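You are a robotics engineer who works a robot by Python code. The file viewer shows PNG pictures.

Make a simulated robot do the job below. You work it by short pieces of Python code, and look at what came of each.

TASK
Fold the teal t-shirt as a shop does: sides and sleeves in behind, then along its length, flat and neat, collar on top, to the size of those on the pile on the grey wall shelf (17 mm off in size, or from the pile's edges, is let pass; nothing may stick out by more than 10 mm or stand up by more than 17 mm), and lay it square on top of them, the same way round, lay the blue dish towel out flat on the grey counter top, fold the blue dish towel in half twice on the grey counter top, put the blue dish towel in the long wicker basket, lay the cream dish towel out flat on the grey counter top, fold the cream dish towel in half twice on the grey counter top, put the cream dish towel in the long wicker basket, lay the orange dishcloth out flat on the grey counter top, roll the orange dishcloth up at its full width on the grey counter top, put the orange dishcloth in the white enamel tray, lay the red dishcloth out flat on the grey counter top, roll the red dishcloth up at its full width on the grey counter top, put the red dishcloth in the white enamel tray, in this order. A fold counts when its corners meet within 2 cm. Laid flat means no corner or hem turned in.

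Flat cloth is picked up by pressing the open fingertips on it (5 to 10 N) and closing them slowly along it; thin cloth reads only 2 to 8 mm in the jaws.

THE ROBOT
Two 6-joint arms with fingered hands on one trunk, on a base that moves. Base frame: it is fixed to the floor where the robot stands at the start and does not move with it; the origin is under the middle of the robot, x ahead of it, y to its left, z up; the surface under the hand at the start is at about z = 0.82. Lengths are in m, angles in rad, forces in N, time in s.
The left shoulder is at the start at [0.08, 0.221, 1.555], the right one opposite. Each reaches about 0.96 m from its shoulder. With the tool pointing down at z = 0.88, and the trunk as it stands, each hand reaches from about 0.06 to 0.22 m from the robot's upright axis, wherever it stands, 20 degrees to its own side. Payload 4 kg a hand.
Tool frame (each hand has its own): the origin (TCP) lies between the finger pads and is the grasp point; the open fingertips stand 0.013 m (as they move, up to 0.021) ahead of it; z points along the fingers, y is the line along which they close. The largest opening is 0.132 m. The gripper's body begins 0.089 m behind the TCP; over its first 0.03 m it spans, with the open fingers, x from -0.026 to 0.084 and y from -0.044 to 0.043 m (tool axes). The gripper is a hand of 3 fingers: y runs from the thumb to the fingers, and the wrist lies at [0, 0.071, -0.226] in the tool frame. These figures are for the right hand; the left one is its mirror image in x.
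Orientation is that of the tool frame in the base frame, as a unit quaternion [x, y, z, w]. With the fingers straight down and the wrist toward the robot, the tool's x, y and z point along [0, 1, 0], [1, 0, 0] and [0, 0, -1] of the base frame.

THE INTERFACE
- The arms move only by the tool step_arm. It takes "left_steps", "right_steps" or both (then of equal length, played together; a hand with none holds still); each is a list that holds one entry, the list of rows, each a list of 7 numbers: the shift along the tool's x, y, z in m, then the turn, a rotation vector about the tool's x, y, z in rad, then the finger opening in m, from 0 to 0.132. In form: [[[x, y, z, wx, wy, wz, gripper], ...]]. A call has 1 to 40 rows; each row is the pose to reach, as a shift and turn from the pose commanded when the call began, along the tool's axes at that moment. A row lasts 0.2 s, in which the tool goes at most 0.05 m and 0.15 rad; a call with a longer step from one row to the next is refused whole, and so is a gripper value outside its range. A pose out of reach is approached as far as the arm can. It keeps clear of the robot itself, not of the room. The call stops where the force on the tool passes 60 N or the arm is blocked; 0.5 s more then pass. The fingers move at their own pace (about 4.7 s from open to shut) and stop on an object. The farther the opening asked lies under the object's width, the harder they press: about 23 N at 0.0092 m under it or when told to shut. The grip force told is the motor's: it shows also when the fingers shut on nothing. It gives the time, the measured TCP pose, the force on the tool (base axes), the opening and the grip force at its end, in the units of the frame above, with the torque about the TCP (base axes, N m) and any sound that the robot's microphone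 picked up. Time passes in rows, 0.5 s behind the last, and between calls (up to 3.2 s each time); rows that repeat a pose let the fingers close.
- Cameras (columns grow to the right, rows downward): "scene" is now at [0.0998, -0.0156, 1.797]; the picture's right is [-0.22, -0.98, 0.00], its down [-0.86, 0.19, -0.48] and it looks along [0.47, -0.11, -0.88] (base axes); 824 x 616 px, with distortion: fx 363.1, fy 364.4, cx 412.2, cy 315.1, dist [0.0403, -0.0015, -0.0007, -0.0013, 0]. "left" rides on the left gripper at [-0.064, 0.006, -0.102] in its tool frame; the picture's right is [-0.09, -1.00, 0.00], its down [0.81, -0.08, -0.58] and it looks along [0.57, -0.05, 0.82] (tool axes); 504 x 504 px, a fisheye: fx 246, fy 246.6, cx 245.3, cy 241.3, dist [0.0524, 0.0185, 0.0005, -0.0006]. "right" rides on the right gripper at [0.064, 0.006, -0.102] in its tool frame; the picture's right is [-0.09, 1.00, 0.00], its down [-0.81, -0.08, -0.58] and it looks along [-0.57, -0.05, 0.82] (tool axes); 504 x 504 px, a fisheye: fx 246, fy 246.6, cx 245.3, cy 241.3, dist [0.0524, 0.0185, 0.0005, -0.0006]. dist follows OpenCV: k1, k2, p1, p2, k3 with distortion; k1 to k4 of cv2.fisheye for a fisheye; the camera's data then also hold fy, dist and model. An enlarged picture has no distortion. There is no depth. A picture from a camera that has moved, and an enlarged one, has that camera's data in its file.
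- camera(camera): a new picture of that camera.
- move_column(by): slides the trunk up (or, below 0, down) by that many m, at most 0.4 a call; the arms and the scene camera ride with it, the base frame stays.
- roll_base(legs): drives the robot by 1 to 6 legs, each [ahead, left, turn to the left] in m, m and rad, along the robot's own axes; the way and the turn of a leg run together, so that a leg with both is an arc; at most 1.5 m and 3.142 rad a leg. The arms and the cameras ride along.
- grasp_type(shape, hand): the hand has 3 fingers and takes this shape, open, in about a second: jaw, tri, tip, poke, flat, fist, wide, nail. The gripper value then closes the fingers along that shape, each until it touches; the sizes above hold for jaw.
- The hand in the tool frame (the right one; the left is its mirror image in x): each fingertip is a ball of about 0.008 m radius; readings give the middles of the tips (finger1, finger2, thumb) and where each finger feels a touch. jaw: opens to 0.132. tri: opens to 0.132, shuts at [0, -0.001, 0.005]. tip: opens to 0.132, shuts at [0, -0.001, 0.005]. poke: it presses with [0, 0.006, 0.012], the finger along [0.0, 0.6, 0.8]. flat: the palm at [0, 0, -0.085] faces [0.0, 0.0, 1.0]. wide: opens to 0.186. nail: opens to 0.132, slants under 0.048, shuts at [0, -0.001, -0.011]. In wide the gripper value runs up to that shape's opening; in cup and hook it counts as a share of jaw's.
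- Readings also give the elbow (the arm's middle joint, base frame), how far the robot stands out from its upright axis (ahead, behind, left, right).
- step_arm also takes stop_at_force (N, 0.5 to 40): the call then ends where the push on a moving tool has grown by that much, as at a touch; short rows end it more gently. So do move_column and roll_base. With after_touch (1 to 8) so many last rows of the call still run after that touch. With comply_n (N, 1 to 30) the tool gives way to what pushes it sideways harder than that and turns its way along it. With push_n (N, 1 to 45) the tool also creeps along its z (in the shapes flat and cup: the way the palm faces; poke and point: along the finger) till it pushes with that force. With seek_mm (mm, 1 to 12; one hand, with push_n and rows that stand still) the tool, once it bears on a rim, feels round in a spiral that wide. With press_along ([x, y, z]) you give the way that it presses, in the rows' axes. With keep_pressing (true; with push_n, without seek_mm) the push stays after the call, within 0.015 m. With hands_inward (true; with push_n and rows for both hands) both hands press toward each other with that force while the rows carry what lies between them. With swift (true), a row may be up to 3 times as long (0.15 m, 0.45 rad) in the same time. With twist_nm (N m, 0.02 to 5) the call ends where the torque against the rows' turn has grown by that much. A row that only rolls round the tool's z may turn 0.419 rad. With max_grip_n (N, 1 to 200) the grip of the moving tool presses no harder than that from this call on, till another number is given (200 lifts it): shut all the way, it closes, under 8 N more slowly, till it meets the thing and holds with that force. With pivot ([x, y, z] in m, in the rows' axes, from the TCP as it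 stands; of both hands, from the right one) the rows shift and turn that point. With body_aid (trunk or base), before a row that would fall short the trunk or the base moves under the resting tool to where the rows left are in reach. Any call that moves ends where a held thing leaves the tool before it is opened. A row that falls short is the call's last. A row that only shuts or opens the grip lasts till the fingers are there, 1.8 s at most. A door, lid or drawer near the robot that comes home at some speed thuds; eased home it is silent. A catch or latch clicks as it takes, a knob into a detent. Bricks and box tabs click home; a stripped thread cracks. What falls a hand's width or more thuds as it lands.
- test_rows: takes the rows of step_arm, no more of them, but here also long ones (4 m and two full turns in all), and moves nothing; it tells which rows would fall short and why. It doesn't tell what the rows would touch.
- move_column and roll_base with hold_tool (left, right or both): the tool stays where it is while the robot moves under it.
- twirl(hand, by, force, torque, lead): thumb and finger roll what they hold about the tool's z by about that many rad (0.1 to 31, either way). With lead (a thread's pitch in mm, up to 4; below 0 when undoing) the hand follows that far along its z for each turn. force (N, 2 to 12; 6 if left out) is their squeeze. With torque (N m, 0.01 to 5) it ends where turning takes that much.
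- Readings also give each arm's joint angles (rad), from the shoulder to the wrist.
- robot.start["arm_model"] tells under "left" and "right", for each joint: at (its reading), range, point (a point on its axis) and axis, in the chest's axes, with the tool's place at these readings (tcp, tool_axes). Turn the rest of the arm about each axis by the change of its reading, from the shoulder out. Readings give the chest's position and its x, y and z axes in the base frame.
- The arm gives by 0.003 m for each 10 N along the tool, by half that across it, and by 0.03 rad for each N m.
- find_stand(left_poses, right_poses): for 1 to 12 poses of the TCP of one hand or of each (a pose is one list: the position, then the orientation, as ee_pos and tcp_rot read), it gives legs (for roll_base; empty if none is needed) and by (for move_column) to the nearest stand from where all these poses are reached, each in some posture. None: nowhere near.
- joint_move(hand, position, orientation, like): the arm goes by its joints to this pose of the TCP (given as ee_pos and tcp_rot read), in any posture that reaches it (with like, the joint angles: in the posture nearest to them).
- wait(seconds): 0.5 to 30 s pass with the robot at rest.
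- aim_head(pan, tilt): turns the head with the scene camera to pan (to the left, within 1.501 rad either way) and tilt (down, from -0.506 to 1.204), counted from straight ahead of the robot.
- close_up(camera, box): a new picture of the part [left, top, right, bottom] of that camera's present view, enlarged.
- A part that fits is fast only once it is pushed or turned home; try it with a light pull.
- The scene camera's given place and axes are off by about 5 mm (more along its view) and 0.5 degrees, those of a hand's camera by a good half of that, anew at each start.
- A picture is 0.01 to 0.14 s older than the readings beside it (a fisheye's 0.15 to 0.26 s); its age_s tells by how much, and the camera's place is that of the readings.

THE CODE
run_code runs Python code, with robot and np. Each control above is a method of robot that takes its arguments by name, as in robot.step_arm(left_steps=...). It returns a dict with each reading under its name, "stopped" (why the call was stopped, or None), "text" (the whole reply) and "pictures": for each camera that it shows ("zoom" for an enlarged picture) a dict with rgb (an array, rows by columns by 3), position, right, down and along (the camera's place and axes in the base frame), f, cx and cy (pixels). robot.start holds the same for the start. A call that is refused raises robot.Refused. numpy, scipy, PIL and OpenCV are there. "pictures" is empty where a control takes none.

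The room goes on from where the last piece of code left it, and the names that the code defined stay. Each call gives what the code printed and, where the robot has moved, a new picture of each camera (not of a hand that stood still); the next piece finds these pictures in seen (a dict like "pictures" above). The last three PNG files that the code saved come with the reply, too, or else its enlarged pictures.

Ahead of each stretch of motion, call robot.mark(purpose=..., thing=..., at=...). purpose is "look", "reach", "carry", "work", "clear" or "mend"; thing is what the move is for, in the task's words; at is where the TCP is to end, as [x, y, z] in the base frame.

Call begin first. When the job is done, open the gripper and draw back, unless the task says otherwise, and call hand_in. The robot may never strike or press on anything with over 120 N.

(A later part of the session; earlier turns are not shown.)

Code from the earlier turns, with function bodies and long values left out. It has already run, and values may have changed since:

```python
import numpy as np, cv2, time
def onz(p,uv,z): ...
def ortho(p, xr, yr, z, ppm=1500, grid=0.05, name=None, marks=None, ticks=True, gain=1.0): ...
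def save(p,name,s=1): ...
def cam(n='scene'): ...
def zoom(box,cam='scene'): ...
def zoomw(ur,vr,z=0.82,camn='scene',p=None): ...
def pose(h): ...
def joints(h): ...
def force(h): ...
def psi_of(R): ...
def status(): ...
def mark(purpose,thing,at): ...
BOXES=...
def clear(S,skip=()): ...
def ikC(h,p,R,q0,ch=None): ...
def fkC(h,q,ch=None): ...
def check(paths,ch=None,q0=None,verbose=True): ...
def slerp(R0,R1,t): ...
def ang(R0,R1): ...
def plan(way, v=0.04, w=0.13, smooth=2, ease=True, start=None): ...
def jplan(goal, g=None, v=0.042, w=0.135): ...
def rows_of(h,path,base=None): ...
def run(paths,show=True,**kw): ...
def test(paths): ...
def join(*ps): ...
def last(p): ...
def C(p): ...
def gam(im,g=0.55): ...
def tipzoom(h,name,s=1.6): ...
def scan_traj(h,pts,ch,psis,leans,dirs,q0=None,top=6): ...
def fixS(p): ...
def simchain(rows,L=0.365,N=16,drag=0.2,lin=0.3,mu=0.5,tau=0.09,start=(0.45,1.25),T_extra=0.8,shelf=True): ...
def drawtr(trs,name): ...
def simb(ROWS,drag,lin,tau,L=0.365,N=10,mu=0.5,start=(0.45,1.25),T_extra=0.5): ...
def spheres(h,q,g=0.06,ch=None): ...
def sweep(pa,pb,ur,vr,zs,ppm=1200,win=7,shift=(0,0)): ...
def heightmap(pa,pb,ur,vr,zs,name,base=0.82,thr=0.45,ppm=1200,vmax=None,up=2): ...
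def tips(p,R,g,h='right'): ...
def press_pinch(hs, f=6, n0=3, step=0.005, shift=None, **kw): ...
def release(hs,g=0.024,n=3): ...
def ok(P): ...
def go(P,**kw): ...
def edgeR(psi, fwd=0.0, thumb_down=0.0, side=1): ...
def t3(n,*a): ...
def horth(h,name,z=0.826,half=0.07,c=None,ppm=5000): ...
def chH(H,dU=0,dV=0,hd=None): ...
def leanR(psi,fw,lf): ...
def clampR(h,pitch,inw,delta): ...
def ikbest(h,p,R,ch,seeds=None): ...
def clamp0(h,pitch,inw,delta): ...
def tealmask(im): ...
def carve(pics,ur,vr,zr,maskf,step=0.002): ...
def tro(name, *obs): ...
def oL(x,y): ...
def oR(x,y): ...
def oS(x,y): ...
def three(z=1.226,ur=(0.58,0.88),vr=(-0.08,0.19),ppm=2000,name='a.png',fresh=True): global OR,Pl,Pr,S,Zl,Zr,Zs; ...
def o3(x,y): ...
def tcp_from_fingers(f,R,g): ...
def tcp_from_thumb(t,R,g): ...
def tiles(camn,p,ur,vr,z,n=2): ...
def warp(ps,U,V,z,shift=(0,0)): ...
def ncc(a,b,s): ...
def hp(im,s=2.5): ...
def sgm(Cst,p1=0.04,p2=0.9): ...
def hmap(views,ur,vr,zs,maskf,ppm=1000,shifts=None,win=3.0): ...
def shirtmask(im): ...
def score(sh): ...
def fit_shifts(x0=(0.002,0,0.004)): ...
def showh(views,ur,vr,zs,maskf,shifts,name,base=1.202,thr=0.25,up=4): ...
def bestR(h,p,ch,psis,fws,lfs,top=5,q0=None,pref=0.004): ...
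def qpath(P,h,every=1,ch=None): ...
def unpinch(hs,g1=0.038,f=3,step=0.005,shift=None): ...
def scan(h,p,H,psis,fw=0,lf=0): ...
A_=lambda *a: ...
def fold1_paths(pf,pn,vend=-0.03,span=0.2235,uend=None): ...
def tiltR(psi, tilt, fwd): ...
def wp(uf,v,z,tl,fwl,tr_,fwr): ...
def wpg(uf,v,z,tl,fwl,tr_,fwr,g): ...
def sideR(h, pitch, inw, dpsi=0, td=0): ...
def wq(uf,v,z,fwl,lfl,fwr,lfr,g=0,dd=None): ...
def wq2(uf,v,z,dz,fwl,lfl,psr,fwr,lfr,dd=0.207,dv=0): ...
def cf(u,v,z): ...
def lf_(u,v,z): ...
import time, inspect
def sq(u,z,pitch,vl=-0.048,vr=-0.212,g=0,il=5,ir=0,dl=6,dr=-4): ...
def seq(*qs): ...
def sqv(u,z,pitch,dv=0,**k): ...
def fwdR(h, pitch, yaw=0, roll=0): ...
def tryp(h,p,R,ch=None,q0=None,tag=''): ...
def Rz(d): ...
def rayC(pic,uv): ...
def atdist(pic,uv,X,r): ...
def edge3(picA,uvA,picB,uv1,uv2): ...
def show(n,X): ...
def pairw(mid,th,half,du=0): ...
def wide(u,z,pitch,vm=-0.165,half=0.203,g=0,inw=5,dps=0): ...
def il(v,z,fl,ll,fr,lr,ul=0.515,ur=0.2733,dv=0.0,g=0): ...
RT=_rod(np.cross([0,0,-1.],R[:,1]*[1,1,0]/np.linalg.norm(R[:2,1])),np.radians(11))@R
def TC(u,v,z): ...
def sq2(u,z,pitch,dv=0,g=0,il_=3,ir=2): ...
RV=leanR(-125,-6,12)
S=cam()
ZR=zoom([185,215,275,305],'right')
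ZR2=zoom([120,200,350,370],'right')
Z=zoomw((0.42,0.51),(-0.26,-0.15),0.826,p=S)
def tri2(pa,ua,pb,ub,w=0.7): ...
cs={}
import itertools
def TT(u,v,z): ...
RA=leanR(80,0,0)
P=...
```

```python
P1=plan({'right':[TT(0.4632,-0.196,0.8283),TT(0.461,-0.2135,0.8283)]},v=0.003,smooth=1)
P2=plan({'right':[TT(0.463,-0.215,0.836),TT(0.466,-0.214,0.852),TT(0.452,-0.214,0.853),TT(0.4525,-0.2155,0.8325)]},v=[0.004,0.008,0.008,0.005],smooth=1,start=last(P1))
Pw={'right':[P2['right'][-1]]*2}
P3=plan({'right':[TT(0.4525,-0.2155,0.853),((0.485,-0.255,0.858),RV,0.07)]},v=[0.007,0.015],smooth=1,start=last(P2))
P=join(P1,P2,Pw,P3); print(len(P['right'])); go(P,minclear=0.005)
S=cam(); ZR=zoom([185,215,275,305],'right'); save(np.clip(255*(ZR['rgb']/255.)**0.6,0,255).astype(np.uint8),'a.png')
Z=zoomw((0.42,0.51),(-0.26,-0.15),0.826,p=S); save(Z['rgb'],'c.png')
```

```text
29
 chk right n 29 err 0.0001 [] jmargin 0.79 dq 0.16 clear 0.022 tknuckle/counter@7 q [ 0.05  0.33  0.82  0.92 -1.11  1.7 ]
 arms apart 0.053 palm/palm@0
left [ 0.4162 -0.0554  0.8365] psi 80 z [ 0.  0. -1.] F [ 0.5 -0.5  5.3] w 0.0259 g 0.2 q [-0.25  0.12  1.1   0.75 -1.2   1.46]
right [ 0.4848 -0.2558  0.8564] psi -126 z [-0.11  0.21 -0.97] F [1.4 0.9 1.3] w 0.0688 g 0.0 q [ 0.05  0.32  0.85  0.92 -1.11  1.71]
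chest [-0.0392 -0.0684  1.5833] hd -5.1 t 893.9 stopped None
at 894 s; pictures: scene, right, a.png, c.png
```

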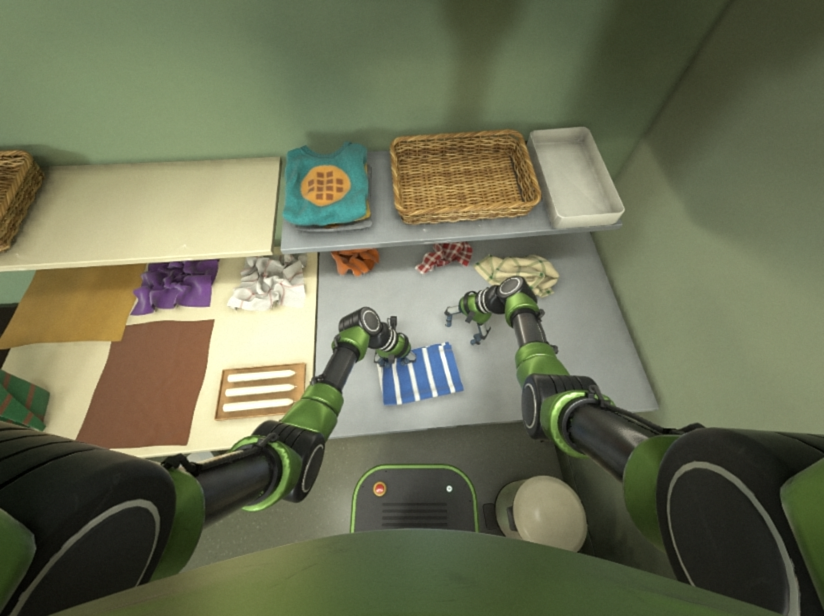

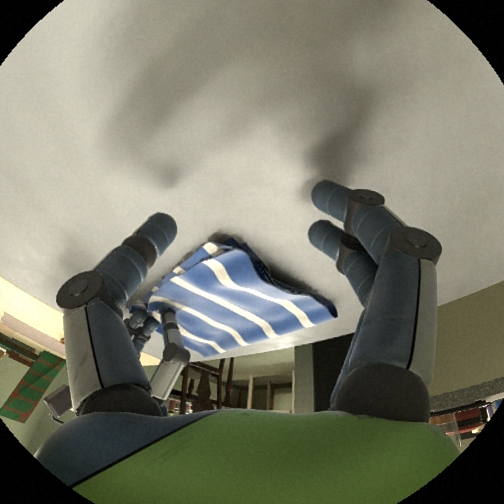

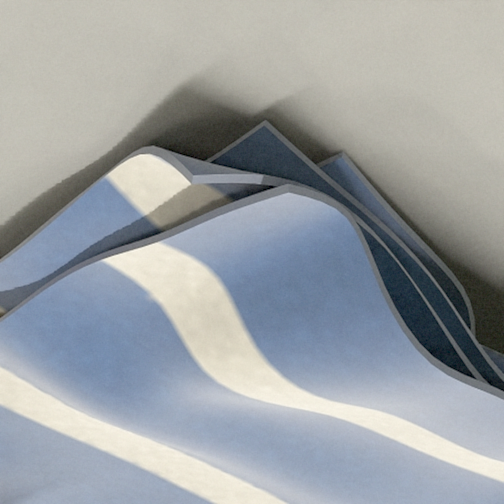

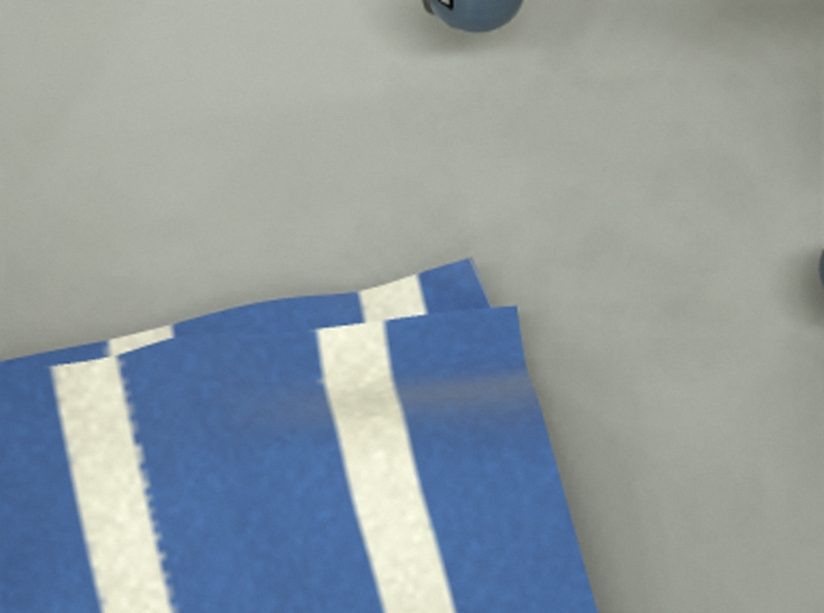

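```python
def corners(tri,low):
    cs={}
    for n,uv,uv2 in tri:
        X=tri2(ZR,uv,Z,uv2,1.0); cs[n]=X[0]; print(n,np.round(X[0],4),round(X[1],4))
    for n,uv,z in low:
        cs[n]=np.array(onz(ZR,uv,z)); print(n,np.round(cs[n],4),np.round(onz(ZR,uv,z+0.003),4))
    for a_,b_ in itertools.combinations(cs,2): print(a_,b_,round(np.linalg.norm(cs[a_]-cs[b_]),4),round(np.linalg.norm((cs[a_]-cs[b_])[:2]),4))
    return cs
cs=corners([('B',(192,180),(472,258)),('C',(287,190),(517,307))],[('NT',(266,123),0.825),('A',(343,153),0.822)])
```

```text
B [ 0.4681 -0.2169  0.8365] 0.0011
C [ 0.4586 -0.2237  0.8348] 0.0016
NT [ 0.4621 -0.2218  0.825 ] [ 0.4642 -0.2242  0.828 ]
A [ 0.4496 -0.2238  0.822 ] [ 0.452  -0.2261  0.825 ]
B C 0.0118 0.0117
B NT 0.0139 0.0077
B A 0.0244 0.0197
C NT 0.0106 0.004
C A 0.0156 0.0089
NT A 0.013 0.0126
at 894 s; pictures: none, as the robot has not moved
```

```python
P1=plan({'right':[TT(0.474,-0.212,0.85),TT(0.465,-0.2115,0.846),TT(0.4665,-0.2145,0.836),TT(0.467,-0.2165,0.8275),TT(0.4635,-0.222,0.827)]},v=[0.012,0.006,0.005,0.004,0.002],smooth=1)
Pw={'right':[P1['right'][-1]]*3}
P3=plan({'right':[TT(0.465,-0.222,0.836),TT(0.475,-0.222,0.852),((0.485,-0.255,0.858),RV,0.07)]},v=[0.004,0.008,0.015],smooth=1,start=last(P1))
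P=join(P1,Pw,P3); print(len(P['right'])); go(P,minclear=0.005)
S=cam(); ZR=zoom([185,215,275,305],'right'); save(np.clip(255*(ZR['rgb']/255.)**0.6,0,255).astype(np.uint8),'a.png')
Z=zoomw((0.42,0.51),(-0.26,-0.15),0.826,p=S); save(Z['rgb'],'c.png')
```

```text
27
 chk right n 27 err 0.0001 [] jmargin 0.80 dq 0.15 clear 0.021 tknuckle/counter@13 q [ 0.05  0.33  0.83  0.92 -1.11  1.7 ]
 arms apart 0.069 palm/palm@5
left [ 0.4162 -0.0555  0.8365] psi 80 z [ 0.  0. -1.] F [ 0.5 -0.7  5.2] w 0.0262 g 0.2 q [-0.25  0.12  1.1   0.75 -1.2   1.46]
right [ 0.4849 -0.2546  0.858 ] psi -126 z [-0.1   0.21 -0.97] F [2.  1.1 1.3] w 0.0693 g 0.0 q [ 0.05  0.31  0.86  0.92 -1.11  1.72]
chest [-0.0391 -0.0685  1.5833] hd -5.1 t 899.7 stopped None
at 900 s; pictures: scene, a.png, c.png
```

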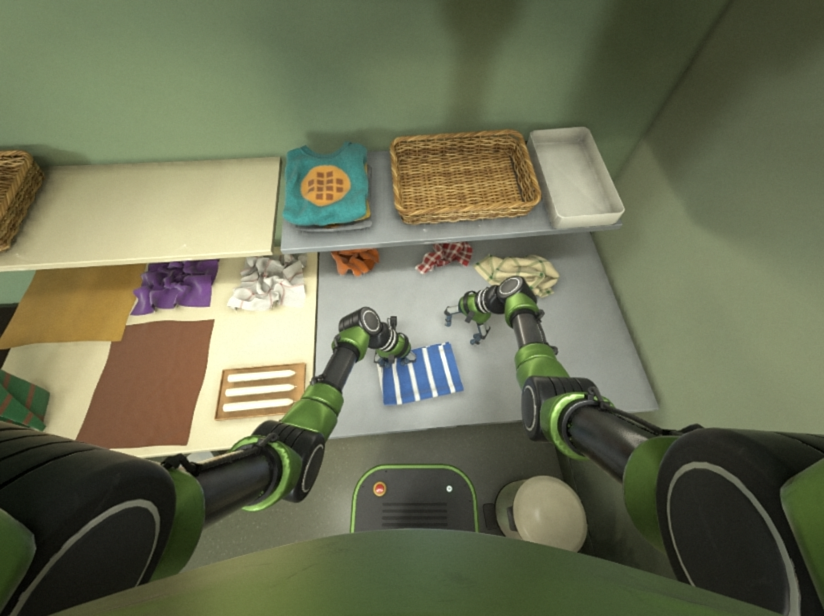

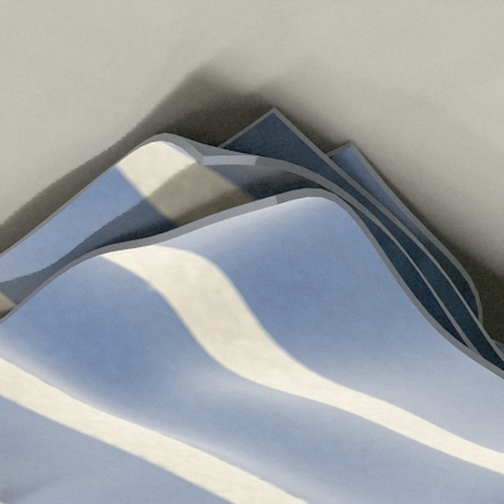

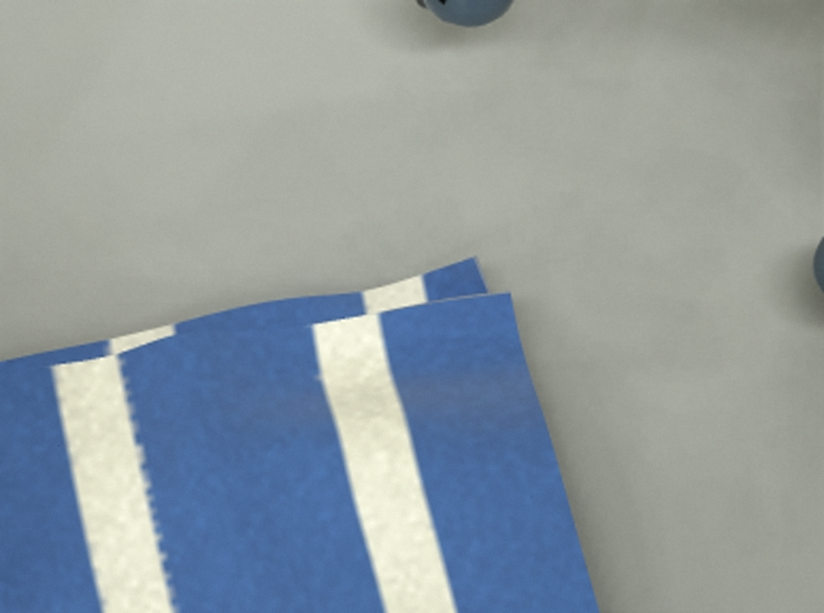

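```python
cs=corners([('B',(200,160),(476,257)),('C',(276,200),(511,293))],[('NT',(275,110),0.825),('A',(352,144),0.822)])
```

```text
B [ 0.4689 -0.2172  0.8361] 0.0019
C [ 0.4601 -0.2221  0.8388] 0.0019
NT [ 0.4623 -0.2218  0.825 ] [ 0.4644 -0.2242  0.828 ]
A [ 0.4494 -0.2234  0.822 ] [ 0.4517 -0.2257  0.825 ]
B C 0.0105 0.0101
B NT 0.0137 0.008
B A 0.0249 0.0205
C NT 0.014 0.0023
C A 0.0199 0.0108
NT A 0.0134 0.0131
at 900 s; pictures: none, as the robot has not moved
```

```python
print(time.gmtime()[3:5])
def sq3(u,z,pitch,vl=-0.04,vr=-0.212,g=0,il_=4,ir=4,dl=3,dr=-1):
    return {'left':((u,vl,z),sideR('left',pitch,il_,dl,0),g),'right':((u,vr,z),sideR('right',pitch,ir,dr,0),g)}
for pit in (50,40):
    P=plan(seq(sq3(0.33,0.89,15,g=0.03),sq3(0.19,0.87,35,g=0.035),sq3(0.19,0.83,pit,g=0.035),sq3(0.213,0.826,pit,g=0.035),sq3(0.21,0.98,35),sq3(0.195,0.90,20),sq3(0.26,0.86,12),sq3(0.39,0.85,3)),v=0.05,w=0.15,smooth=0,ease=False)
    check(P); r=robot.test_rows(**{h+'_steps':[rows_of(h,Q[:40])] for h,Q in P.items()}); print(len(P['left']),r['text'][:600])
print(BOXES)
```

```text
(20, 43)
 chk left n 30 err 0.0001 [] jmargin 0.20 dq 0.29 clear 0.035 tknuckle/counter@0 q [-0.31  0.21  1.03  0.33 -1.81  0.41]
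 chk right n 30 err 0.0001 [] jmargin 0.13 dq 0.30 clear 0.043 tknuckle/counter@29 q [-0.25  0.24  0.99  0.14 -1.86  0.11]
 arms apart 0.011 cam/cam@14
30 every row is in reach
left fingertips at the last pose, as now bent (base frame): [[0.404, 0.07, 0.846], [0.397, 0.093, 0.844], [0.364, 0.068, 0.844]]
right fingertips at the last pose, as now bent (base frame): [[0.472, -0.064, 0.848], [0.479, -0.087, 0.846], [0.393, -0.102, 0.844]]
 chk left n 29 err 0.0001 [] jmargin 0.20 dq 0.28 clear 0.035 tknuckle/counter@0 q [-0.31  0.21  1.03  0.33 -1.81  0.41]
 chk right n 29 err 0.0001 [] jmargin 0.13 dq 0.28 clear 0.043 tknuckle/counter@28 q [-0.25  0.24  0.99  0.14 -1.86  0.11]
 arms apart 0.011 cam/cam@14
29 every row is in reach
left fingertips at the last pose, as now bent (base frame): [[0.404, 0.07, 0.846], [0.397, 0.093, 0.844], [0.364, 0.068, 0.844]]
right fingertips at the last pose, as now bent (base frame): [[0.472, -0.064, 0.848], [0.479, -0.087, 0.846], [0.393, -0.102, 0.844]]
{'shelf': ([0.57, -0.61, 1.138], [0.88, 0.172, 1.175]), 'shelf2': ([0.57, 0.19, 1.135], [0.88, 1.2, 1.175]), 'basket': ([0.6, -0.41, 1.17], [0.86, -0.085, 1.238]), 'tray': ([0.578, -0.59, 1.17], [0.855, -0.435, 1.215]), 'pile': ([0.615, -0.035, 1.17], [0.84, 0.152, 1.203]), 'wall': ([0.872, -2, 0], [2, 2, 3]), 'rwall': ([-1, -2, 0], [2, -0.765, 3]), 'counter': ([0.222, -0.76, 0.78], [0.87, 1.2, 0.82]), 'candles': ([0.28, 0.197, 0.8], [0.44, 0.48, 0.85]), 'cabinet': ([-1, -0.8, 0], [-0.35, -0.1, 0.92])}
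at 900 s; pictures: scene
```

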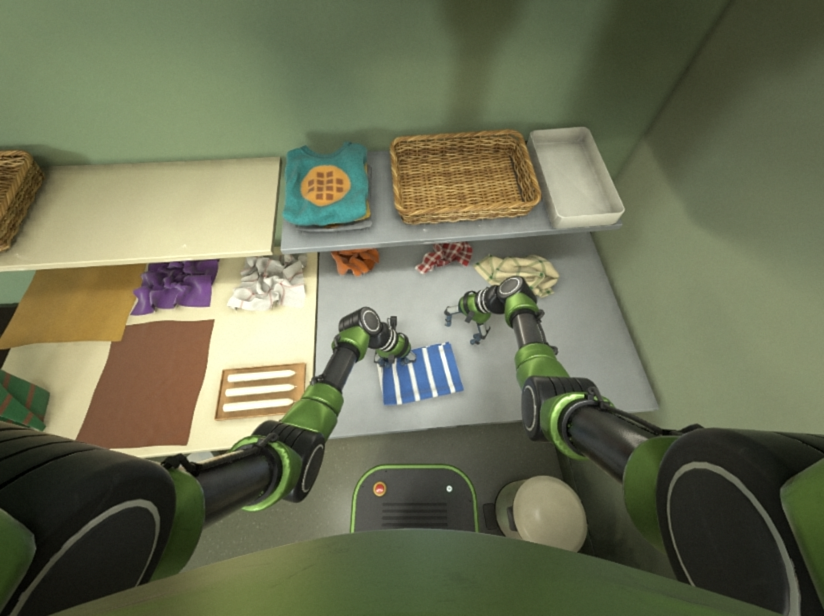

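```python
import inspect
status()
S=cam(); Zs=zoomw((0.2,0.6),(-0.3,0.1),0.825,p=S); ortho(Zs,(0.2,0.62),(-0.33,0.1),0.823,2000,name='a.png')
save(S['rgb'],'s.png') if True else None
```

```text
left [ 0.4162 -0.0555  0.8365] psi 80 z [ 0.  0. -1.] F [ 0.5 -0.7  5.2] w 0.0262 g 0.2 q [-0.25  0.12  1.1   0.75 -1.2   1.46]
right [ 0.4849 -0.2546  0.858 ] psi -126 z [-0.1   0.21 -0.97] F [2.  1.1 1.3] w 0.0693 g 0.0 q [ 0.05  0.31  0.86  0.92 -1.11  1.72]
chest [-0.0391 -0.0685  1.5833] hd -5.1 t 899.7 stopped None
at 900 s; pictures: a.png, s.png
```

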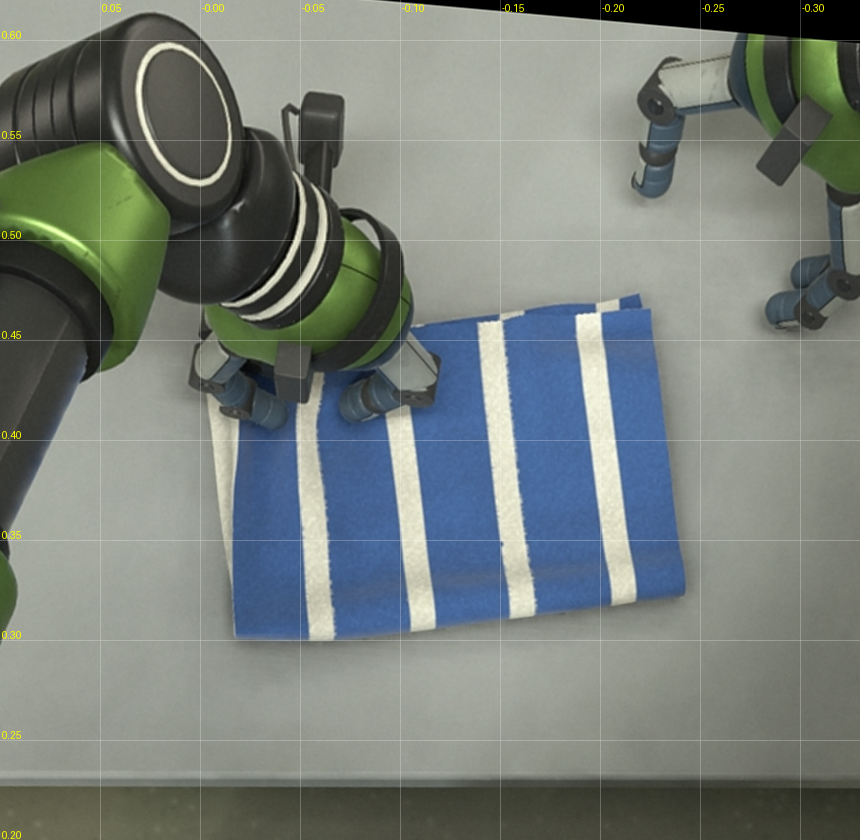

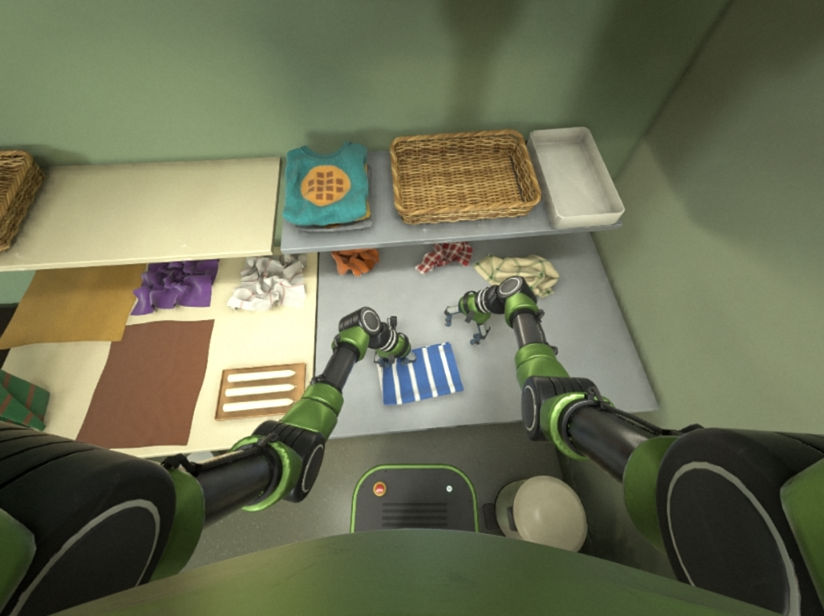

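```python
ZR=zoom([185,215,275,305],'right')
save(ZR['rgb'],'a.png')
Z=zoomw((0.43,0.50),(-0.26,-0.18),0.825,p=S)
save(Z['rgb'],'b.png')
L=cam('left'); save(L['rgb'],'c.png')
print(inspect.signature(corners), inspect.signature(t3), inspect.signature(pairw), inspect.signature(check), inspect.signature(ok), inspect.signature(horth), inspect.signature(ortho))
for pr in [sq3(0.3,0.85,0,g=0.04),sq3(0.2,0.83,45,g=0.035)]:
    print(type(pr))
    for k in (pr if isinstance(pr,dict) else range(2)):
        x=pr[k]; print(k,x if not isinstance(x,(tuple,list)) else [np.round(a,3) for a in x])
```

```text
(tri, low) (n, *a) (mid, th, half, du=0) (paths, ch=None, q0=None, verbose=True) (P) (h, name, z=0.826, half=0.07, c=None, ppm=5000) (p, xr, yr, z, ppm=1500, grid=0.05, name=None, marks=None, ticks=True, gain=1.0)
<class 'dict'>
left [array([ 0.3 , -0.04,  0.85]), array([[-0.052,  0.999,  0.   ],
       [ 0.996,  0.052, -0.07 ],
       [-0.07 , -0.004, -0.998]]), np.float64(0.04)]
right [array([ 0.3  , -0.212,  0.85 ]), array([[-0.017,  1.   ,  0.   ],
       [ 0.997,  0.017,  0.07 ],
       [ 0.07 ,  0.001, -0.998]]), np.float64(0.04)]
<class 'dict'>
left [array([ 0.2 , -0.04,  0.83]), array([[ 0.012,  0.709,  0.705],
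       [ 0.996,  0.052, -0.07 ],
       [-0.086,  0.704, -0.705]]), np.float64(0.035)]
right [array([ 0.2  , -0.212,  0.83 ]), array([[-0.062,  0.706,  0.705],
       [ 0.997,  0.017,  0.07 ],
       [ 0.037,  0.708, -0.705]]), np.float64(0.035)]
at 900 s; pictures: a.png, b.png, c.png
```

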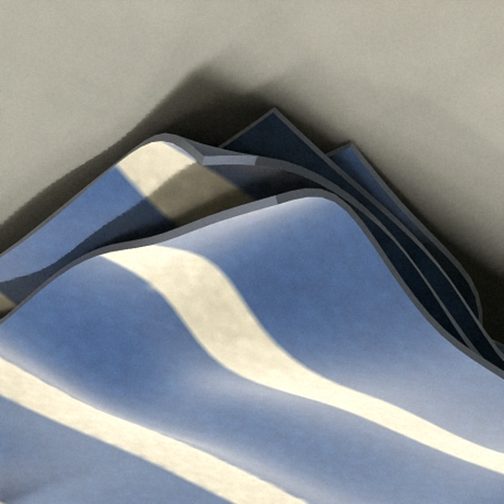

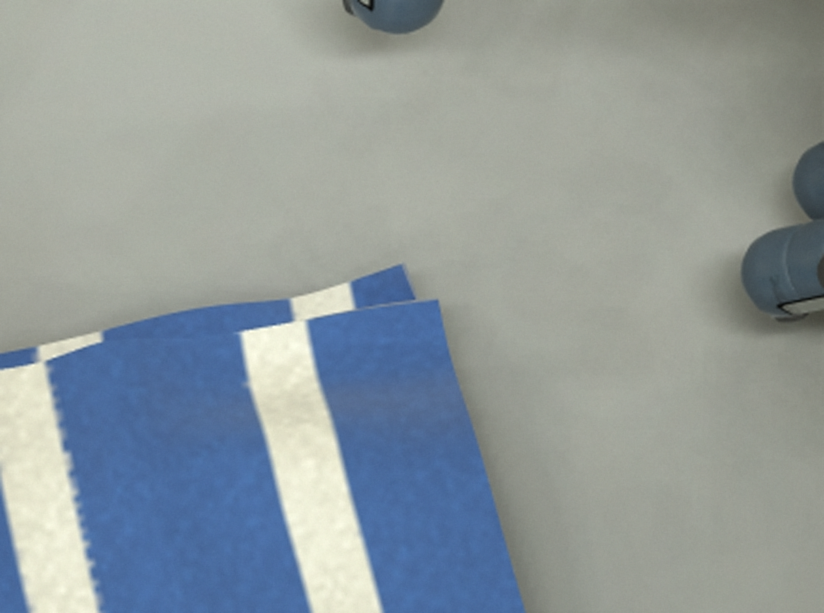

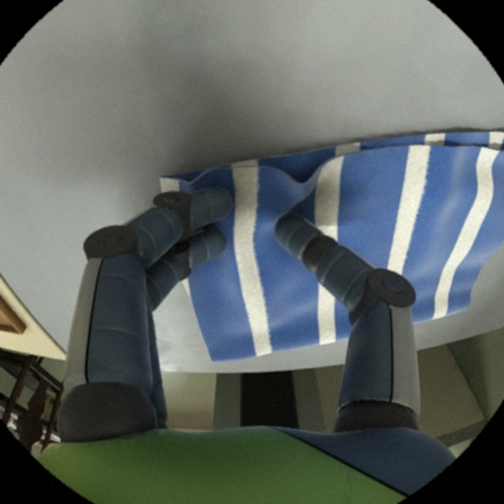

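```python
pl,Rl=pose('left')[:2]; pr_,Rr=pose('right')[:2]
print(pose('left'))
qL=sq3(0.369,0.86,0,g=0.034)['left']; qR=sq3(0.388,0.86,0,g=0.034)['right']
RL1=Rz(6.5)@qL[1]; RR1=Rz(6.5)@qR[1]
P=plan({'left':[(np.array([0.416,-0.0555,0.87]),Rl,0.034),(np.array([0.39,-0.035,0.885]),Rz(40)@qL[1],0.034),(np.array([0.369,-0.032,0.862]),RL1,0.034)],
        'right':[(np.array([0.475,-0.255,0.885]),Rz(20)@Rr,0.06),(np.array([0.43,-0.235,0.89]),Rz(-50)@qR[1],0.045),(np.array([0.388,-0.204,0.862]),RR1,0.034)]},w=0.14)
print(len(P['left'])); check(P)
```

```text
(array([ 0.4162, -0.0555,  0.8365]), array([[-0.9848,  0.1737,  0.    ],
       [ 0.1737,  0.9848,  0.    ],
       [ 0.    ,  0.    , -1.    ]]))
19
 chk left n 19 err 0.0000 [] jmargin 0.14 dq 0.07 clear 0.036 tknuckle/counter@0 q [-0.29  0.14  1.15  0.41 -1.87  0.52]
 chk right n 19 err 0.0001 [] jmargin 0.07 dq 0.11 clear 0.031 wrist/shelf@4 q [-0.28  0.28  0.97  0.1  -1.94  0.03]
 arms apart 0.013 cam/cam@18
at 900 s; pictures: none, as the robot has not moved
```

```python
mark('reach','blue dish towel',[0.369,-0.032,0.862])
go(P)
S=cam(); Zs=zoomw((0.2,0.6),(-0.3,0.1),0.825,p=S); ortho(Zs,(0.2,0.62),(-0.33,0.1),0.823,2000,name='a.png')
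```

```text
chk left n 19 err 0.0000 [] jmargin 0.14 dq 0.07 clear 0.036 tknuckle/counter@0 q [-0.29  0.14  1.15  0.41 -1.87  0.52]
 chk right n 19 err 0.0001 [] jmargin 0.07 dq 0.11 clear 0.031 wrist/shelf@4 q [-0.28  0.28  0.97  0.1  -1.94  0.03]
 arms apart 0.013 cam/cam@18
left [ 0.3683 -0.0318  0.8598] psi 9 z [ 0.01 -0.07 -1.  ] F [ 0.  -1.4  0.3] w 0.033 g 0.0 q [-0.29  0.13  1.16  0.41 -1.87  0.52]
right [ 0.3885 -0.2048  0.8616] psi 8 z [-0.01  0.07 -1.  ] F [1.8 1.3 0.8] w 0.035 g 0.1 q [-0.28  0.27  0.98  0.1  -1.94  0.03]
chest [-0.0389 -0.068   1.5833] hd -5.1 t 903.9 stopped None
at 904 s; pictures: scene, right, left, a.png
```

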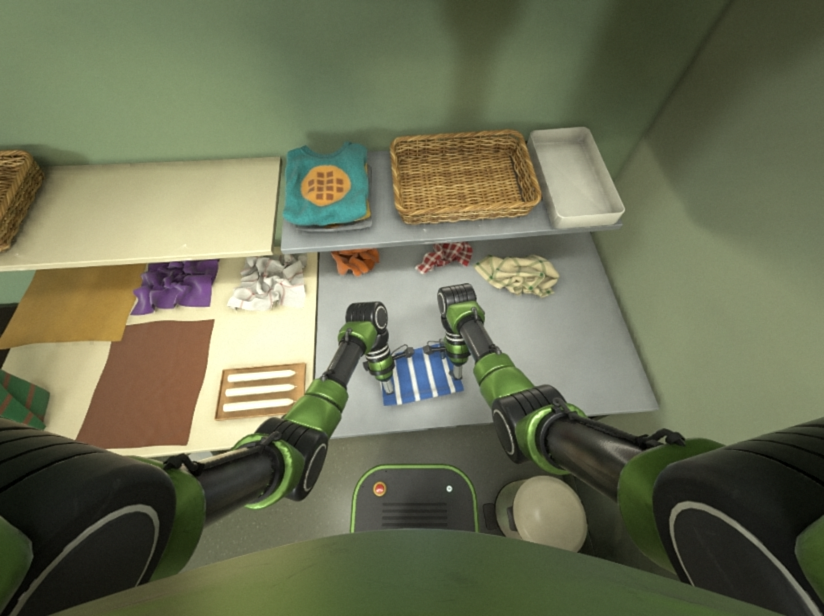

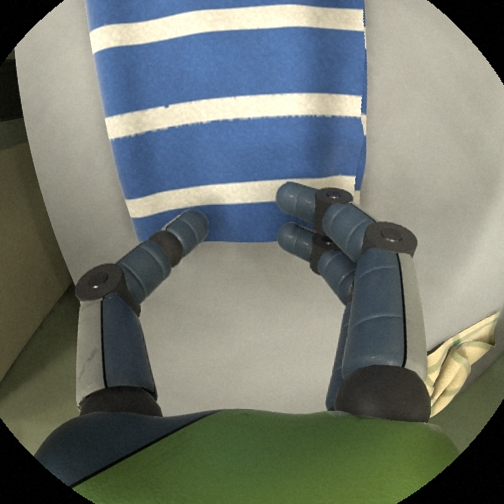

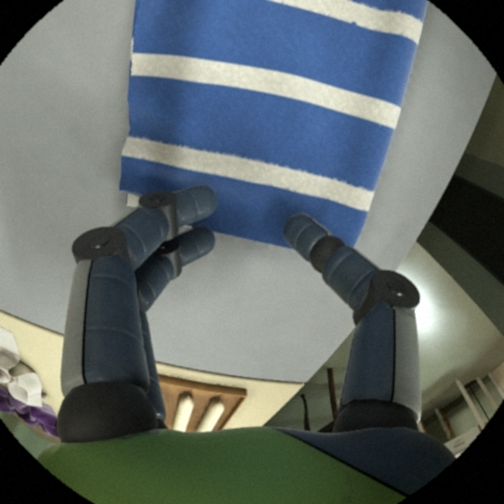

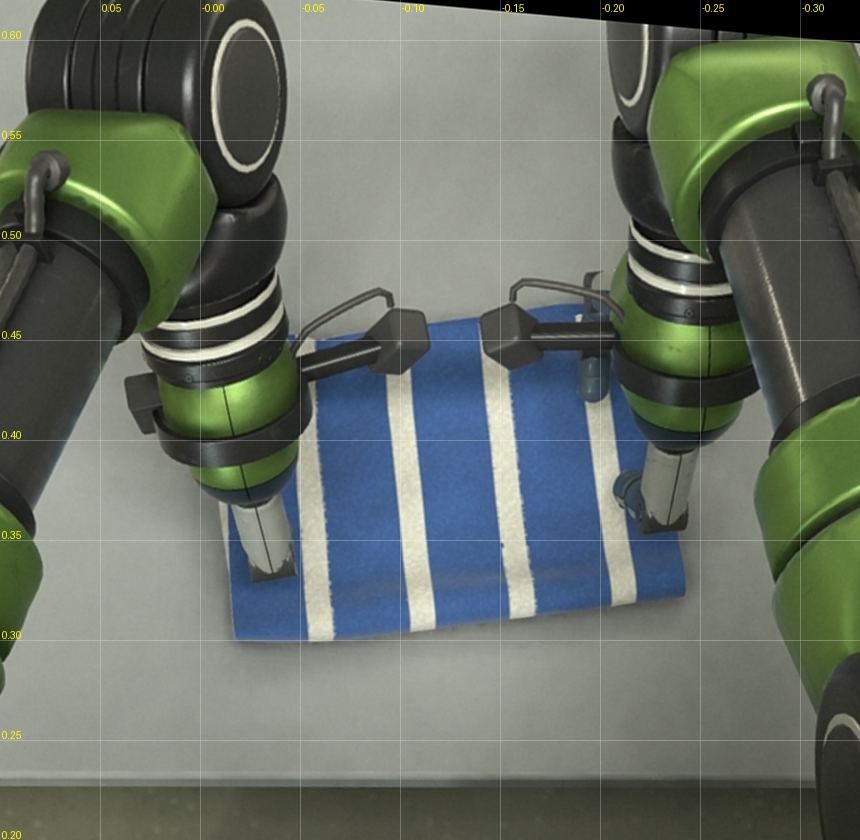

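```python
L=cam('left'); R_=cam('right')
ortho(L,(0.27,0.49),(-0.15,0.04),0.828,3500,grid=0.02,name='a.png')
ortho(R_,(0.27,0.49),(-0.27,-0.08),0.828,3500,grid=0.02,name='b.png')
```

```text
at 904 s; pictures: a.png, b.png
```

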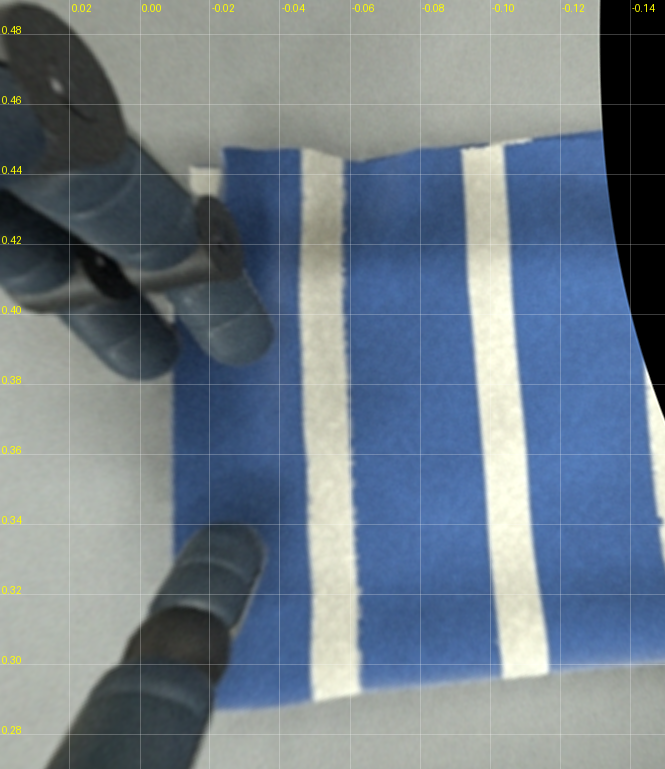

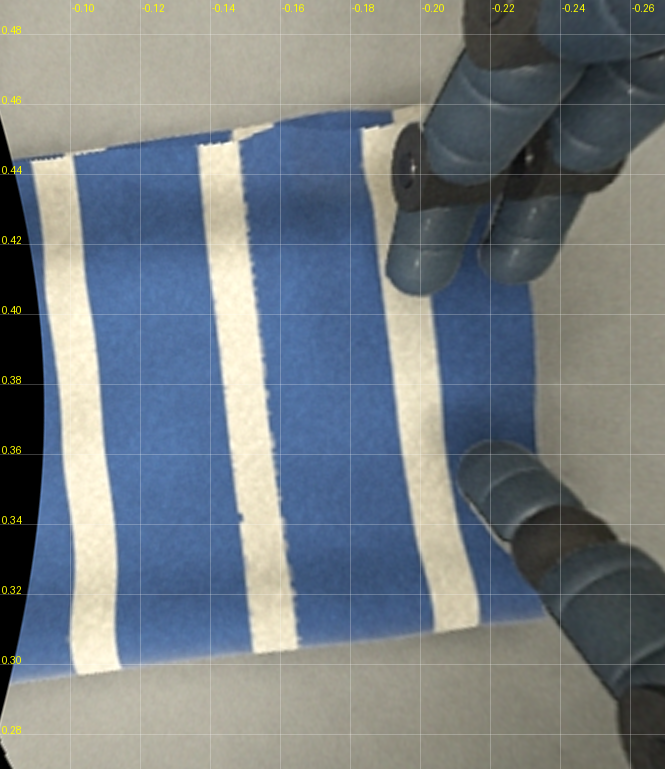

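```python
P1=plan({'left':[(np.array([0.369,-0.032,0.8395]),RL1,0.034)],'right':[(np.array([0.388,-0.205,0.8395]),RR1,0.034)]},v=0.015)
e=sq3(0.275,0.838,0,vl=-0.04,vr=-0.214,g=0.034)
P2=plan({'left':[e['left']],'right':[e['right']]},v=0.012,start=last(P1))
check(join(P1,P2))
mark('work','blue dish towel',[0.275,-0.04,0.838])
run(P1)
```

```text
chk left n 16 err 0.0001 [] jmargin 0.15 dq 0.04 clear 0.033 fknuckle/counter@15 q [-0.43 -0.05  1.29  0.42 -1.82  0.53]
 chk right n 16 err 0.0001 [] jmargin 0.08 dq 0.06 clear 0.033 fknuckle/counter@15 q [-0.29 -0.04  1.29  0.18 -1.93  0.16]
 arms apart 0.013 cam/cam@9
left [ 0.369  -0.032   0.8401] psi 9 z [ 0.01 -0.07 -1.  ] F [-0.  -1.5 -0.1] w 0.0331 g 0.1 q [-0.29  0.16  1.06  0.4  -1.8   0.49]
right [ 0.3877 -0.2042  0.8396] psi 8 z [-0.01  0.07 -1.  ] F [1.  0.5 1.9] w 0.035 g 0.0 q [-0.28  0.3   0.85  0.09 -1.85  0.02]
chest [-0.0389 -0.068   1.5832] hd -5.1 t 905.3 stopped None
at 905 s; pictures: scene, right, left
```

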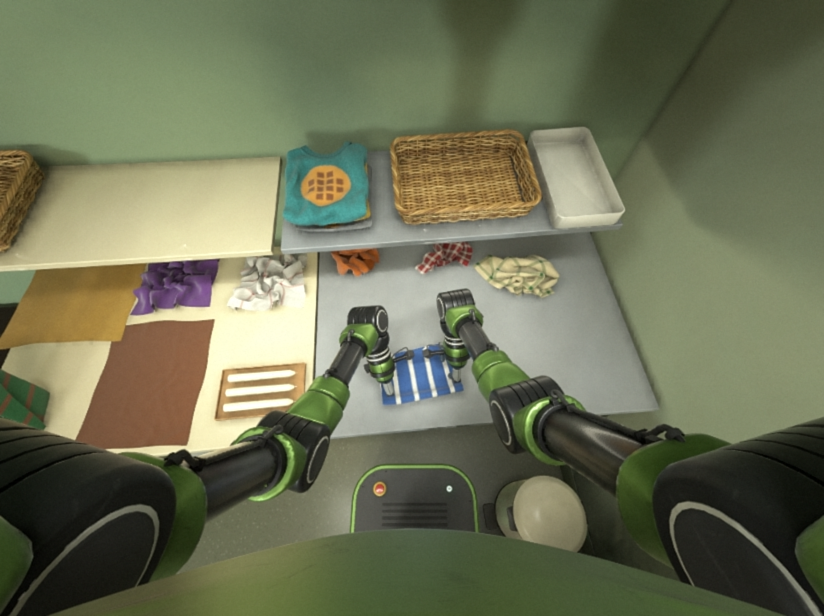

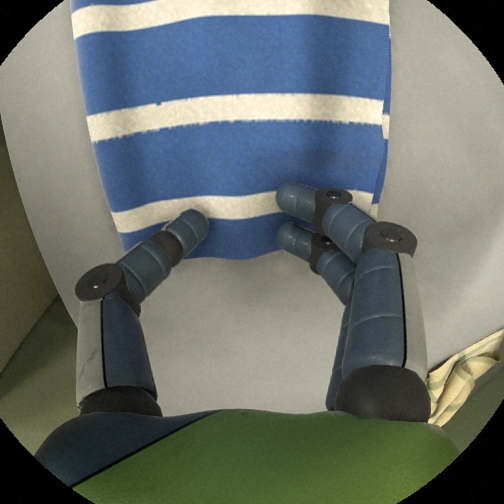

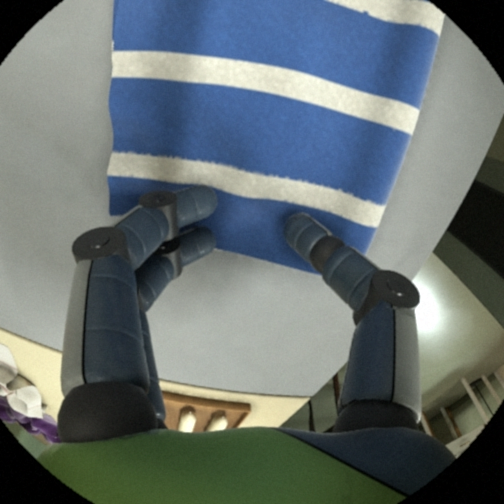

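```python
a={'left':(np.array([0.369,-0.032,0.837]),RL1,0.034),'right':(np.array([0.388,-0.205,0.8375]),RR1,0.034)}
e=sq3(0.275,0.837,0,vl=-0.04,vr=-0.214,g=0.034)
P1=plan({h:[a[h]] for h in a},v=0.002,ease=False)
P2=plan({'left':[e['left']],'right':[e['right']]},v=0.012,start=last(P1))
P=join(P1,P2); print(len(P['left']))
run(P,push_n=3)
S=cam(); Zs=zoomw((0.15,0.5),(-0.3,0.1),0.825,p=S); ortho(Zs,(0.15,0.45),(-0.3,0.05),0.823,2400,name='a.png')
```

```text
16
left [ 0.2752 -0.04    0.8374] psi 3 z [ 0.   -0.06 -1.  ] F [ 1.  -1.4  2.5] w 0.0347 g 0.1 q [-0.44 -0.05  1.3   0.42 -1.82  0.55]
right [ 0.2759 -0.2141  0.8391] psi 1 z [ 0.01  0.07 -1.  ] F [3.  1.2 5.1] w 0.0346 g 0.0 q [-0.29 -0.05  1.31  0.18 -1.93  0.16]
chest [-0.04   -0.0678  1.5833] hd -5.1 t 909.3 stopped None
at 909 s; pictures: scene, right, left, a.png
```

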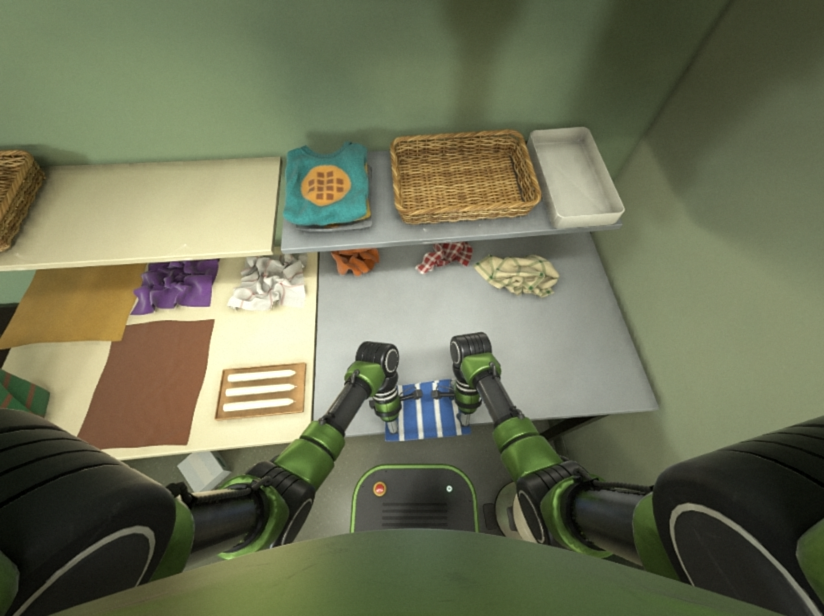

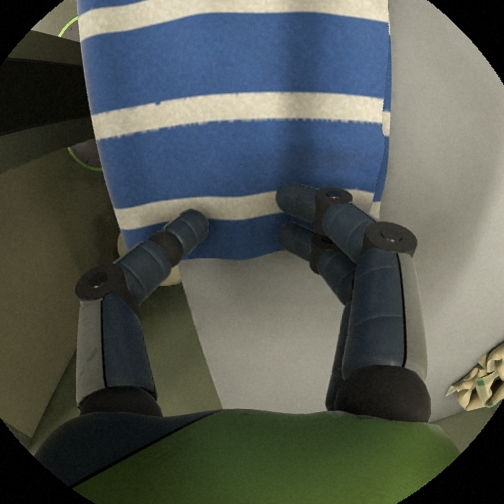

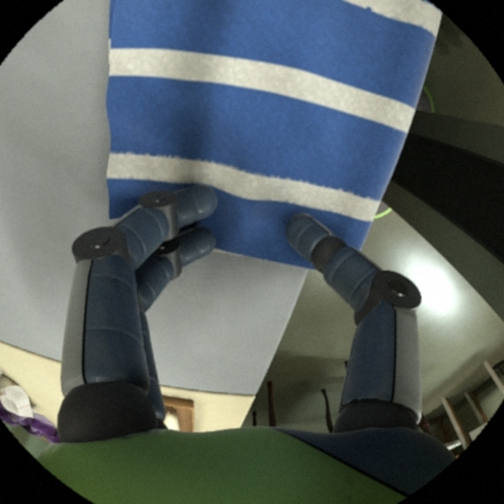

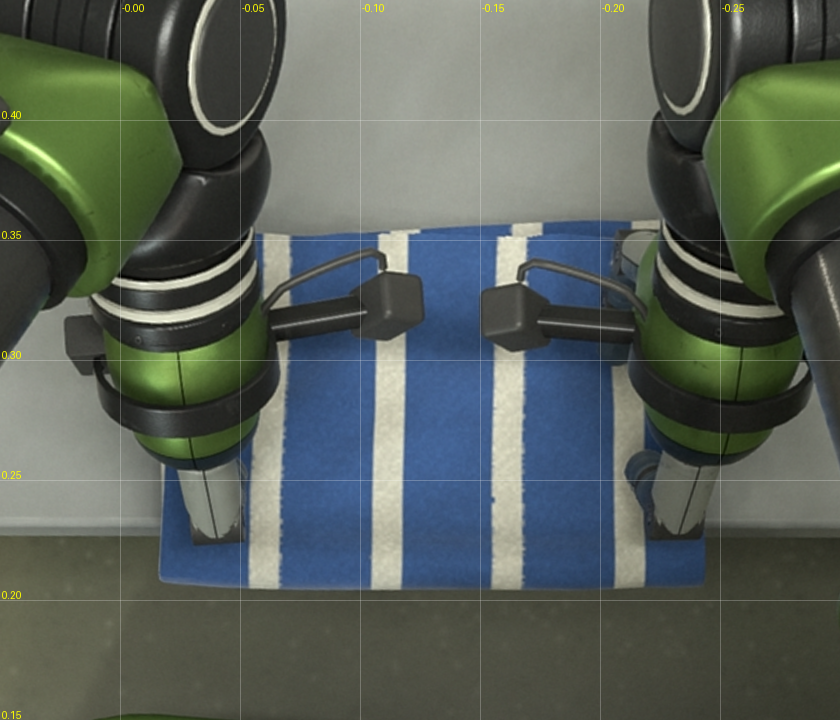

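```python
P=seq(sq3(0.27,0.862,3,g=0.034),sq3(0.225,0.878,22,g=0.036),sq3(0.18,0.862,38,g=0.04),sq3(0.175,0.838,45,g=0.04))
print(type(P), P.keys() if isinstance(P,dict) else None)
P=plan(P,v=0.025) if isinstance(P['left'][0],tuple) and len(P['left'])==4 else P
print(len(P['left'])); check(P)
for h in ['left','right']:
    p_,R_,g_=P[h][-1]; print(h,tips(p_,R_,g_))
```

```text
<class 'dict'> dict_keys(['left', 'right'])
9
 chk left n 9 err 0.0001 [] jmargin 0.18 dq 0.25 clear 0.040 fknuckle/counter@0 q [-1.42 -0.44  1.57 -0.09 -1.04  1.55]
 chk right n 9 err 0.0001 [] jmargin 0.07 dq 0.22 clear 0.041 tknuckle/counter@0 q [-1.03 -0.63  1.65 -0.05 -0.94  0.91]
 arms apart 0.012 cam/cam@5
left [array([ 0.1985, -0.0269,  0.8531]), array([ 0.1982, -0.0508,  0.8552]), array([ 0.1573, -0.0418,  0.8148])]
right [array([ 0.1976, -0.1992,  0.8547]), array([ 0.199 , -0.2231,  0.8538]), array([ 0.1573, -0.2122,  0.8147])]
at 909 s; pictures: none, as the robot has not moved
```

```python
mark('reach','blue dish towel',[0.175,-0.04,0.838])
go(P)
S=cam(); Zs=zoomw((0.12,0.45),(-0.3,0.1),0.825,p=S); ortho(Zs,(0.12,0.42),(-0.3,0.05),0.823,2400,name='a.png')
```

```text
chk left n 9 err 0.0001 [] jmargin 0.18 dq 0.25 clear 0.040 fknuckle/counter@0 q [-1.42 -0.44  1.57 -0.09 -1.04  1.55]
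 chk right n 9 err 0.0001 [] jmargin 0.07 dq 0.22 clear 0.041 tknuckle/counter@0 q [-1.03 -0.63  1.65 -0.05 -0.94  0.91]
 arms apart 0.012 cam/cam@5
left [ 0.174  -0.0405  0.8384] psi 4 z [ 0.7  -0.07 -0.71] F [-0.1 -0.5  0.6] w 0.0392 g 0.1 q [-1.43 -0.44  1.57 -0.09 -1.04  1.56]
right [ 0.1738 -0.2118  0.8367] psi 2 z [ 0.7   0.07 -0.71] F [-0.2  1.  -0.5] w 0.04 g 0.0 q [-1.05 -0.62  1.65 -0.05 -0.94  0.93]
chest [-0.0418 -0.068   1.5833] hd -5.1 t 912.3 stopped None
at 912 s; pictures: scene, right, left, a.png
```

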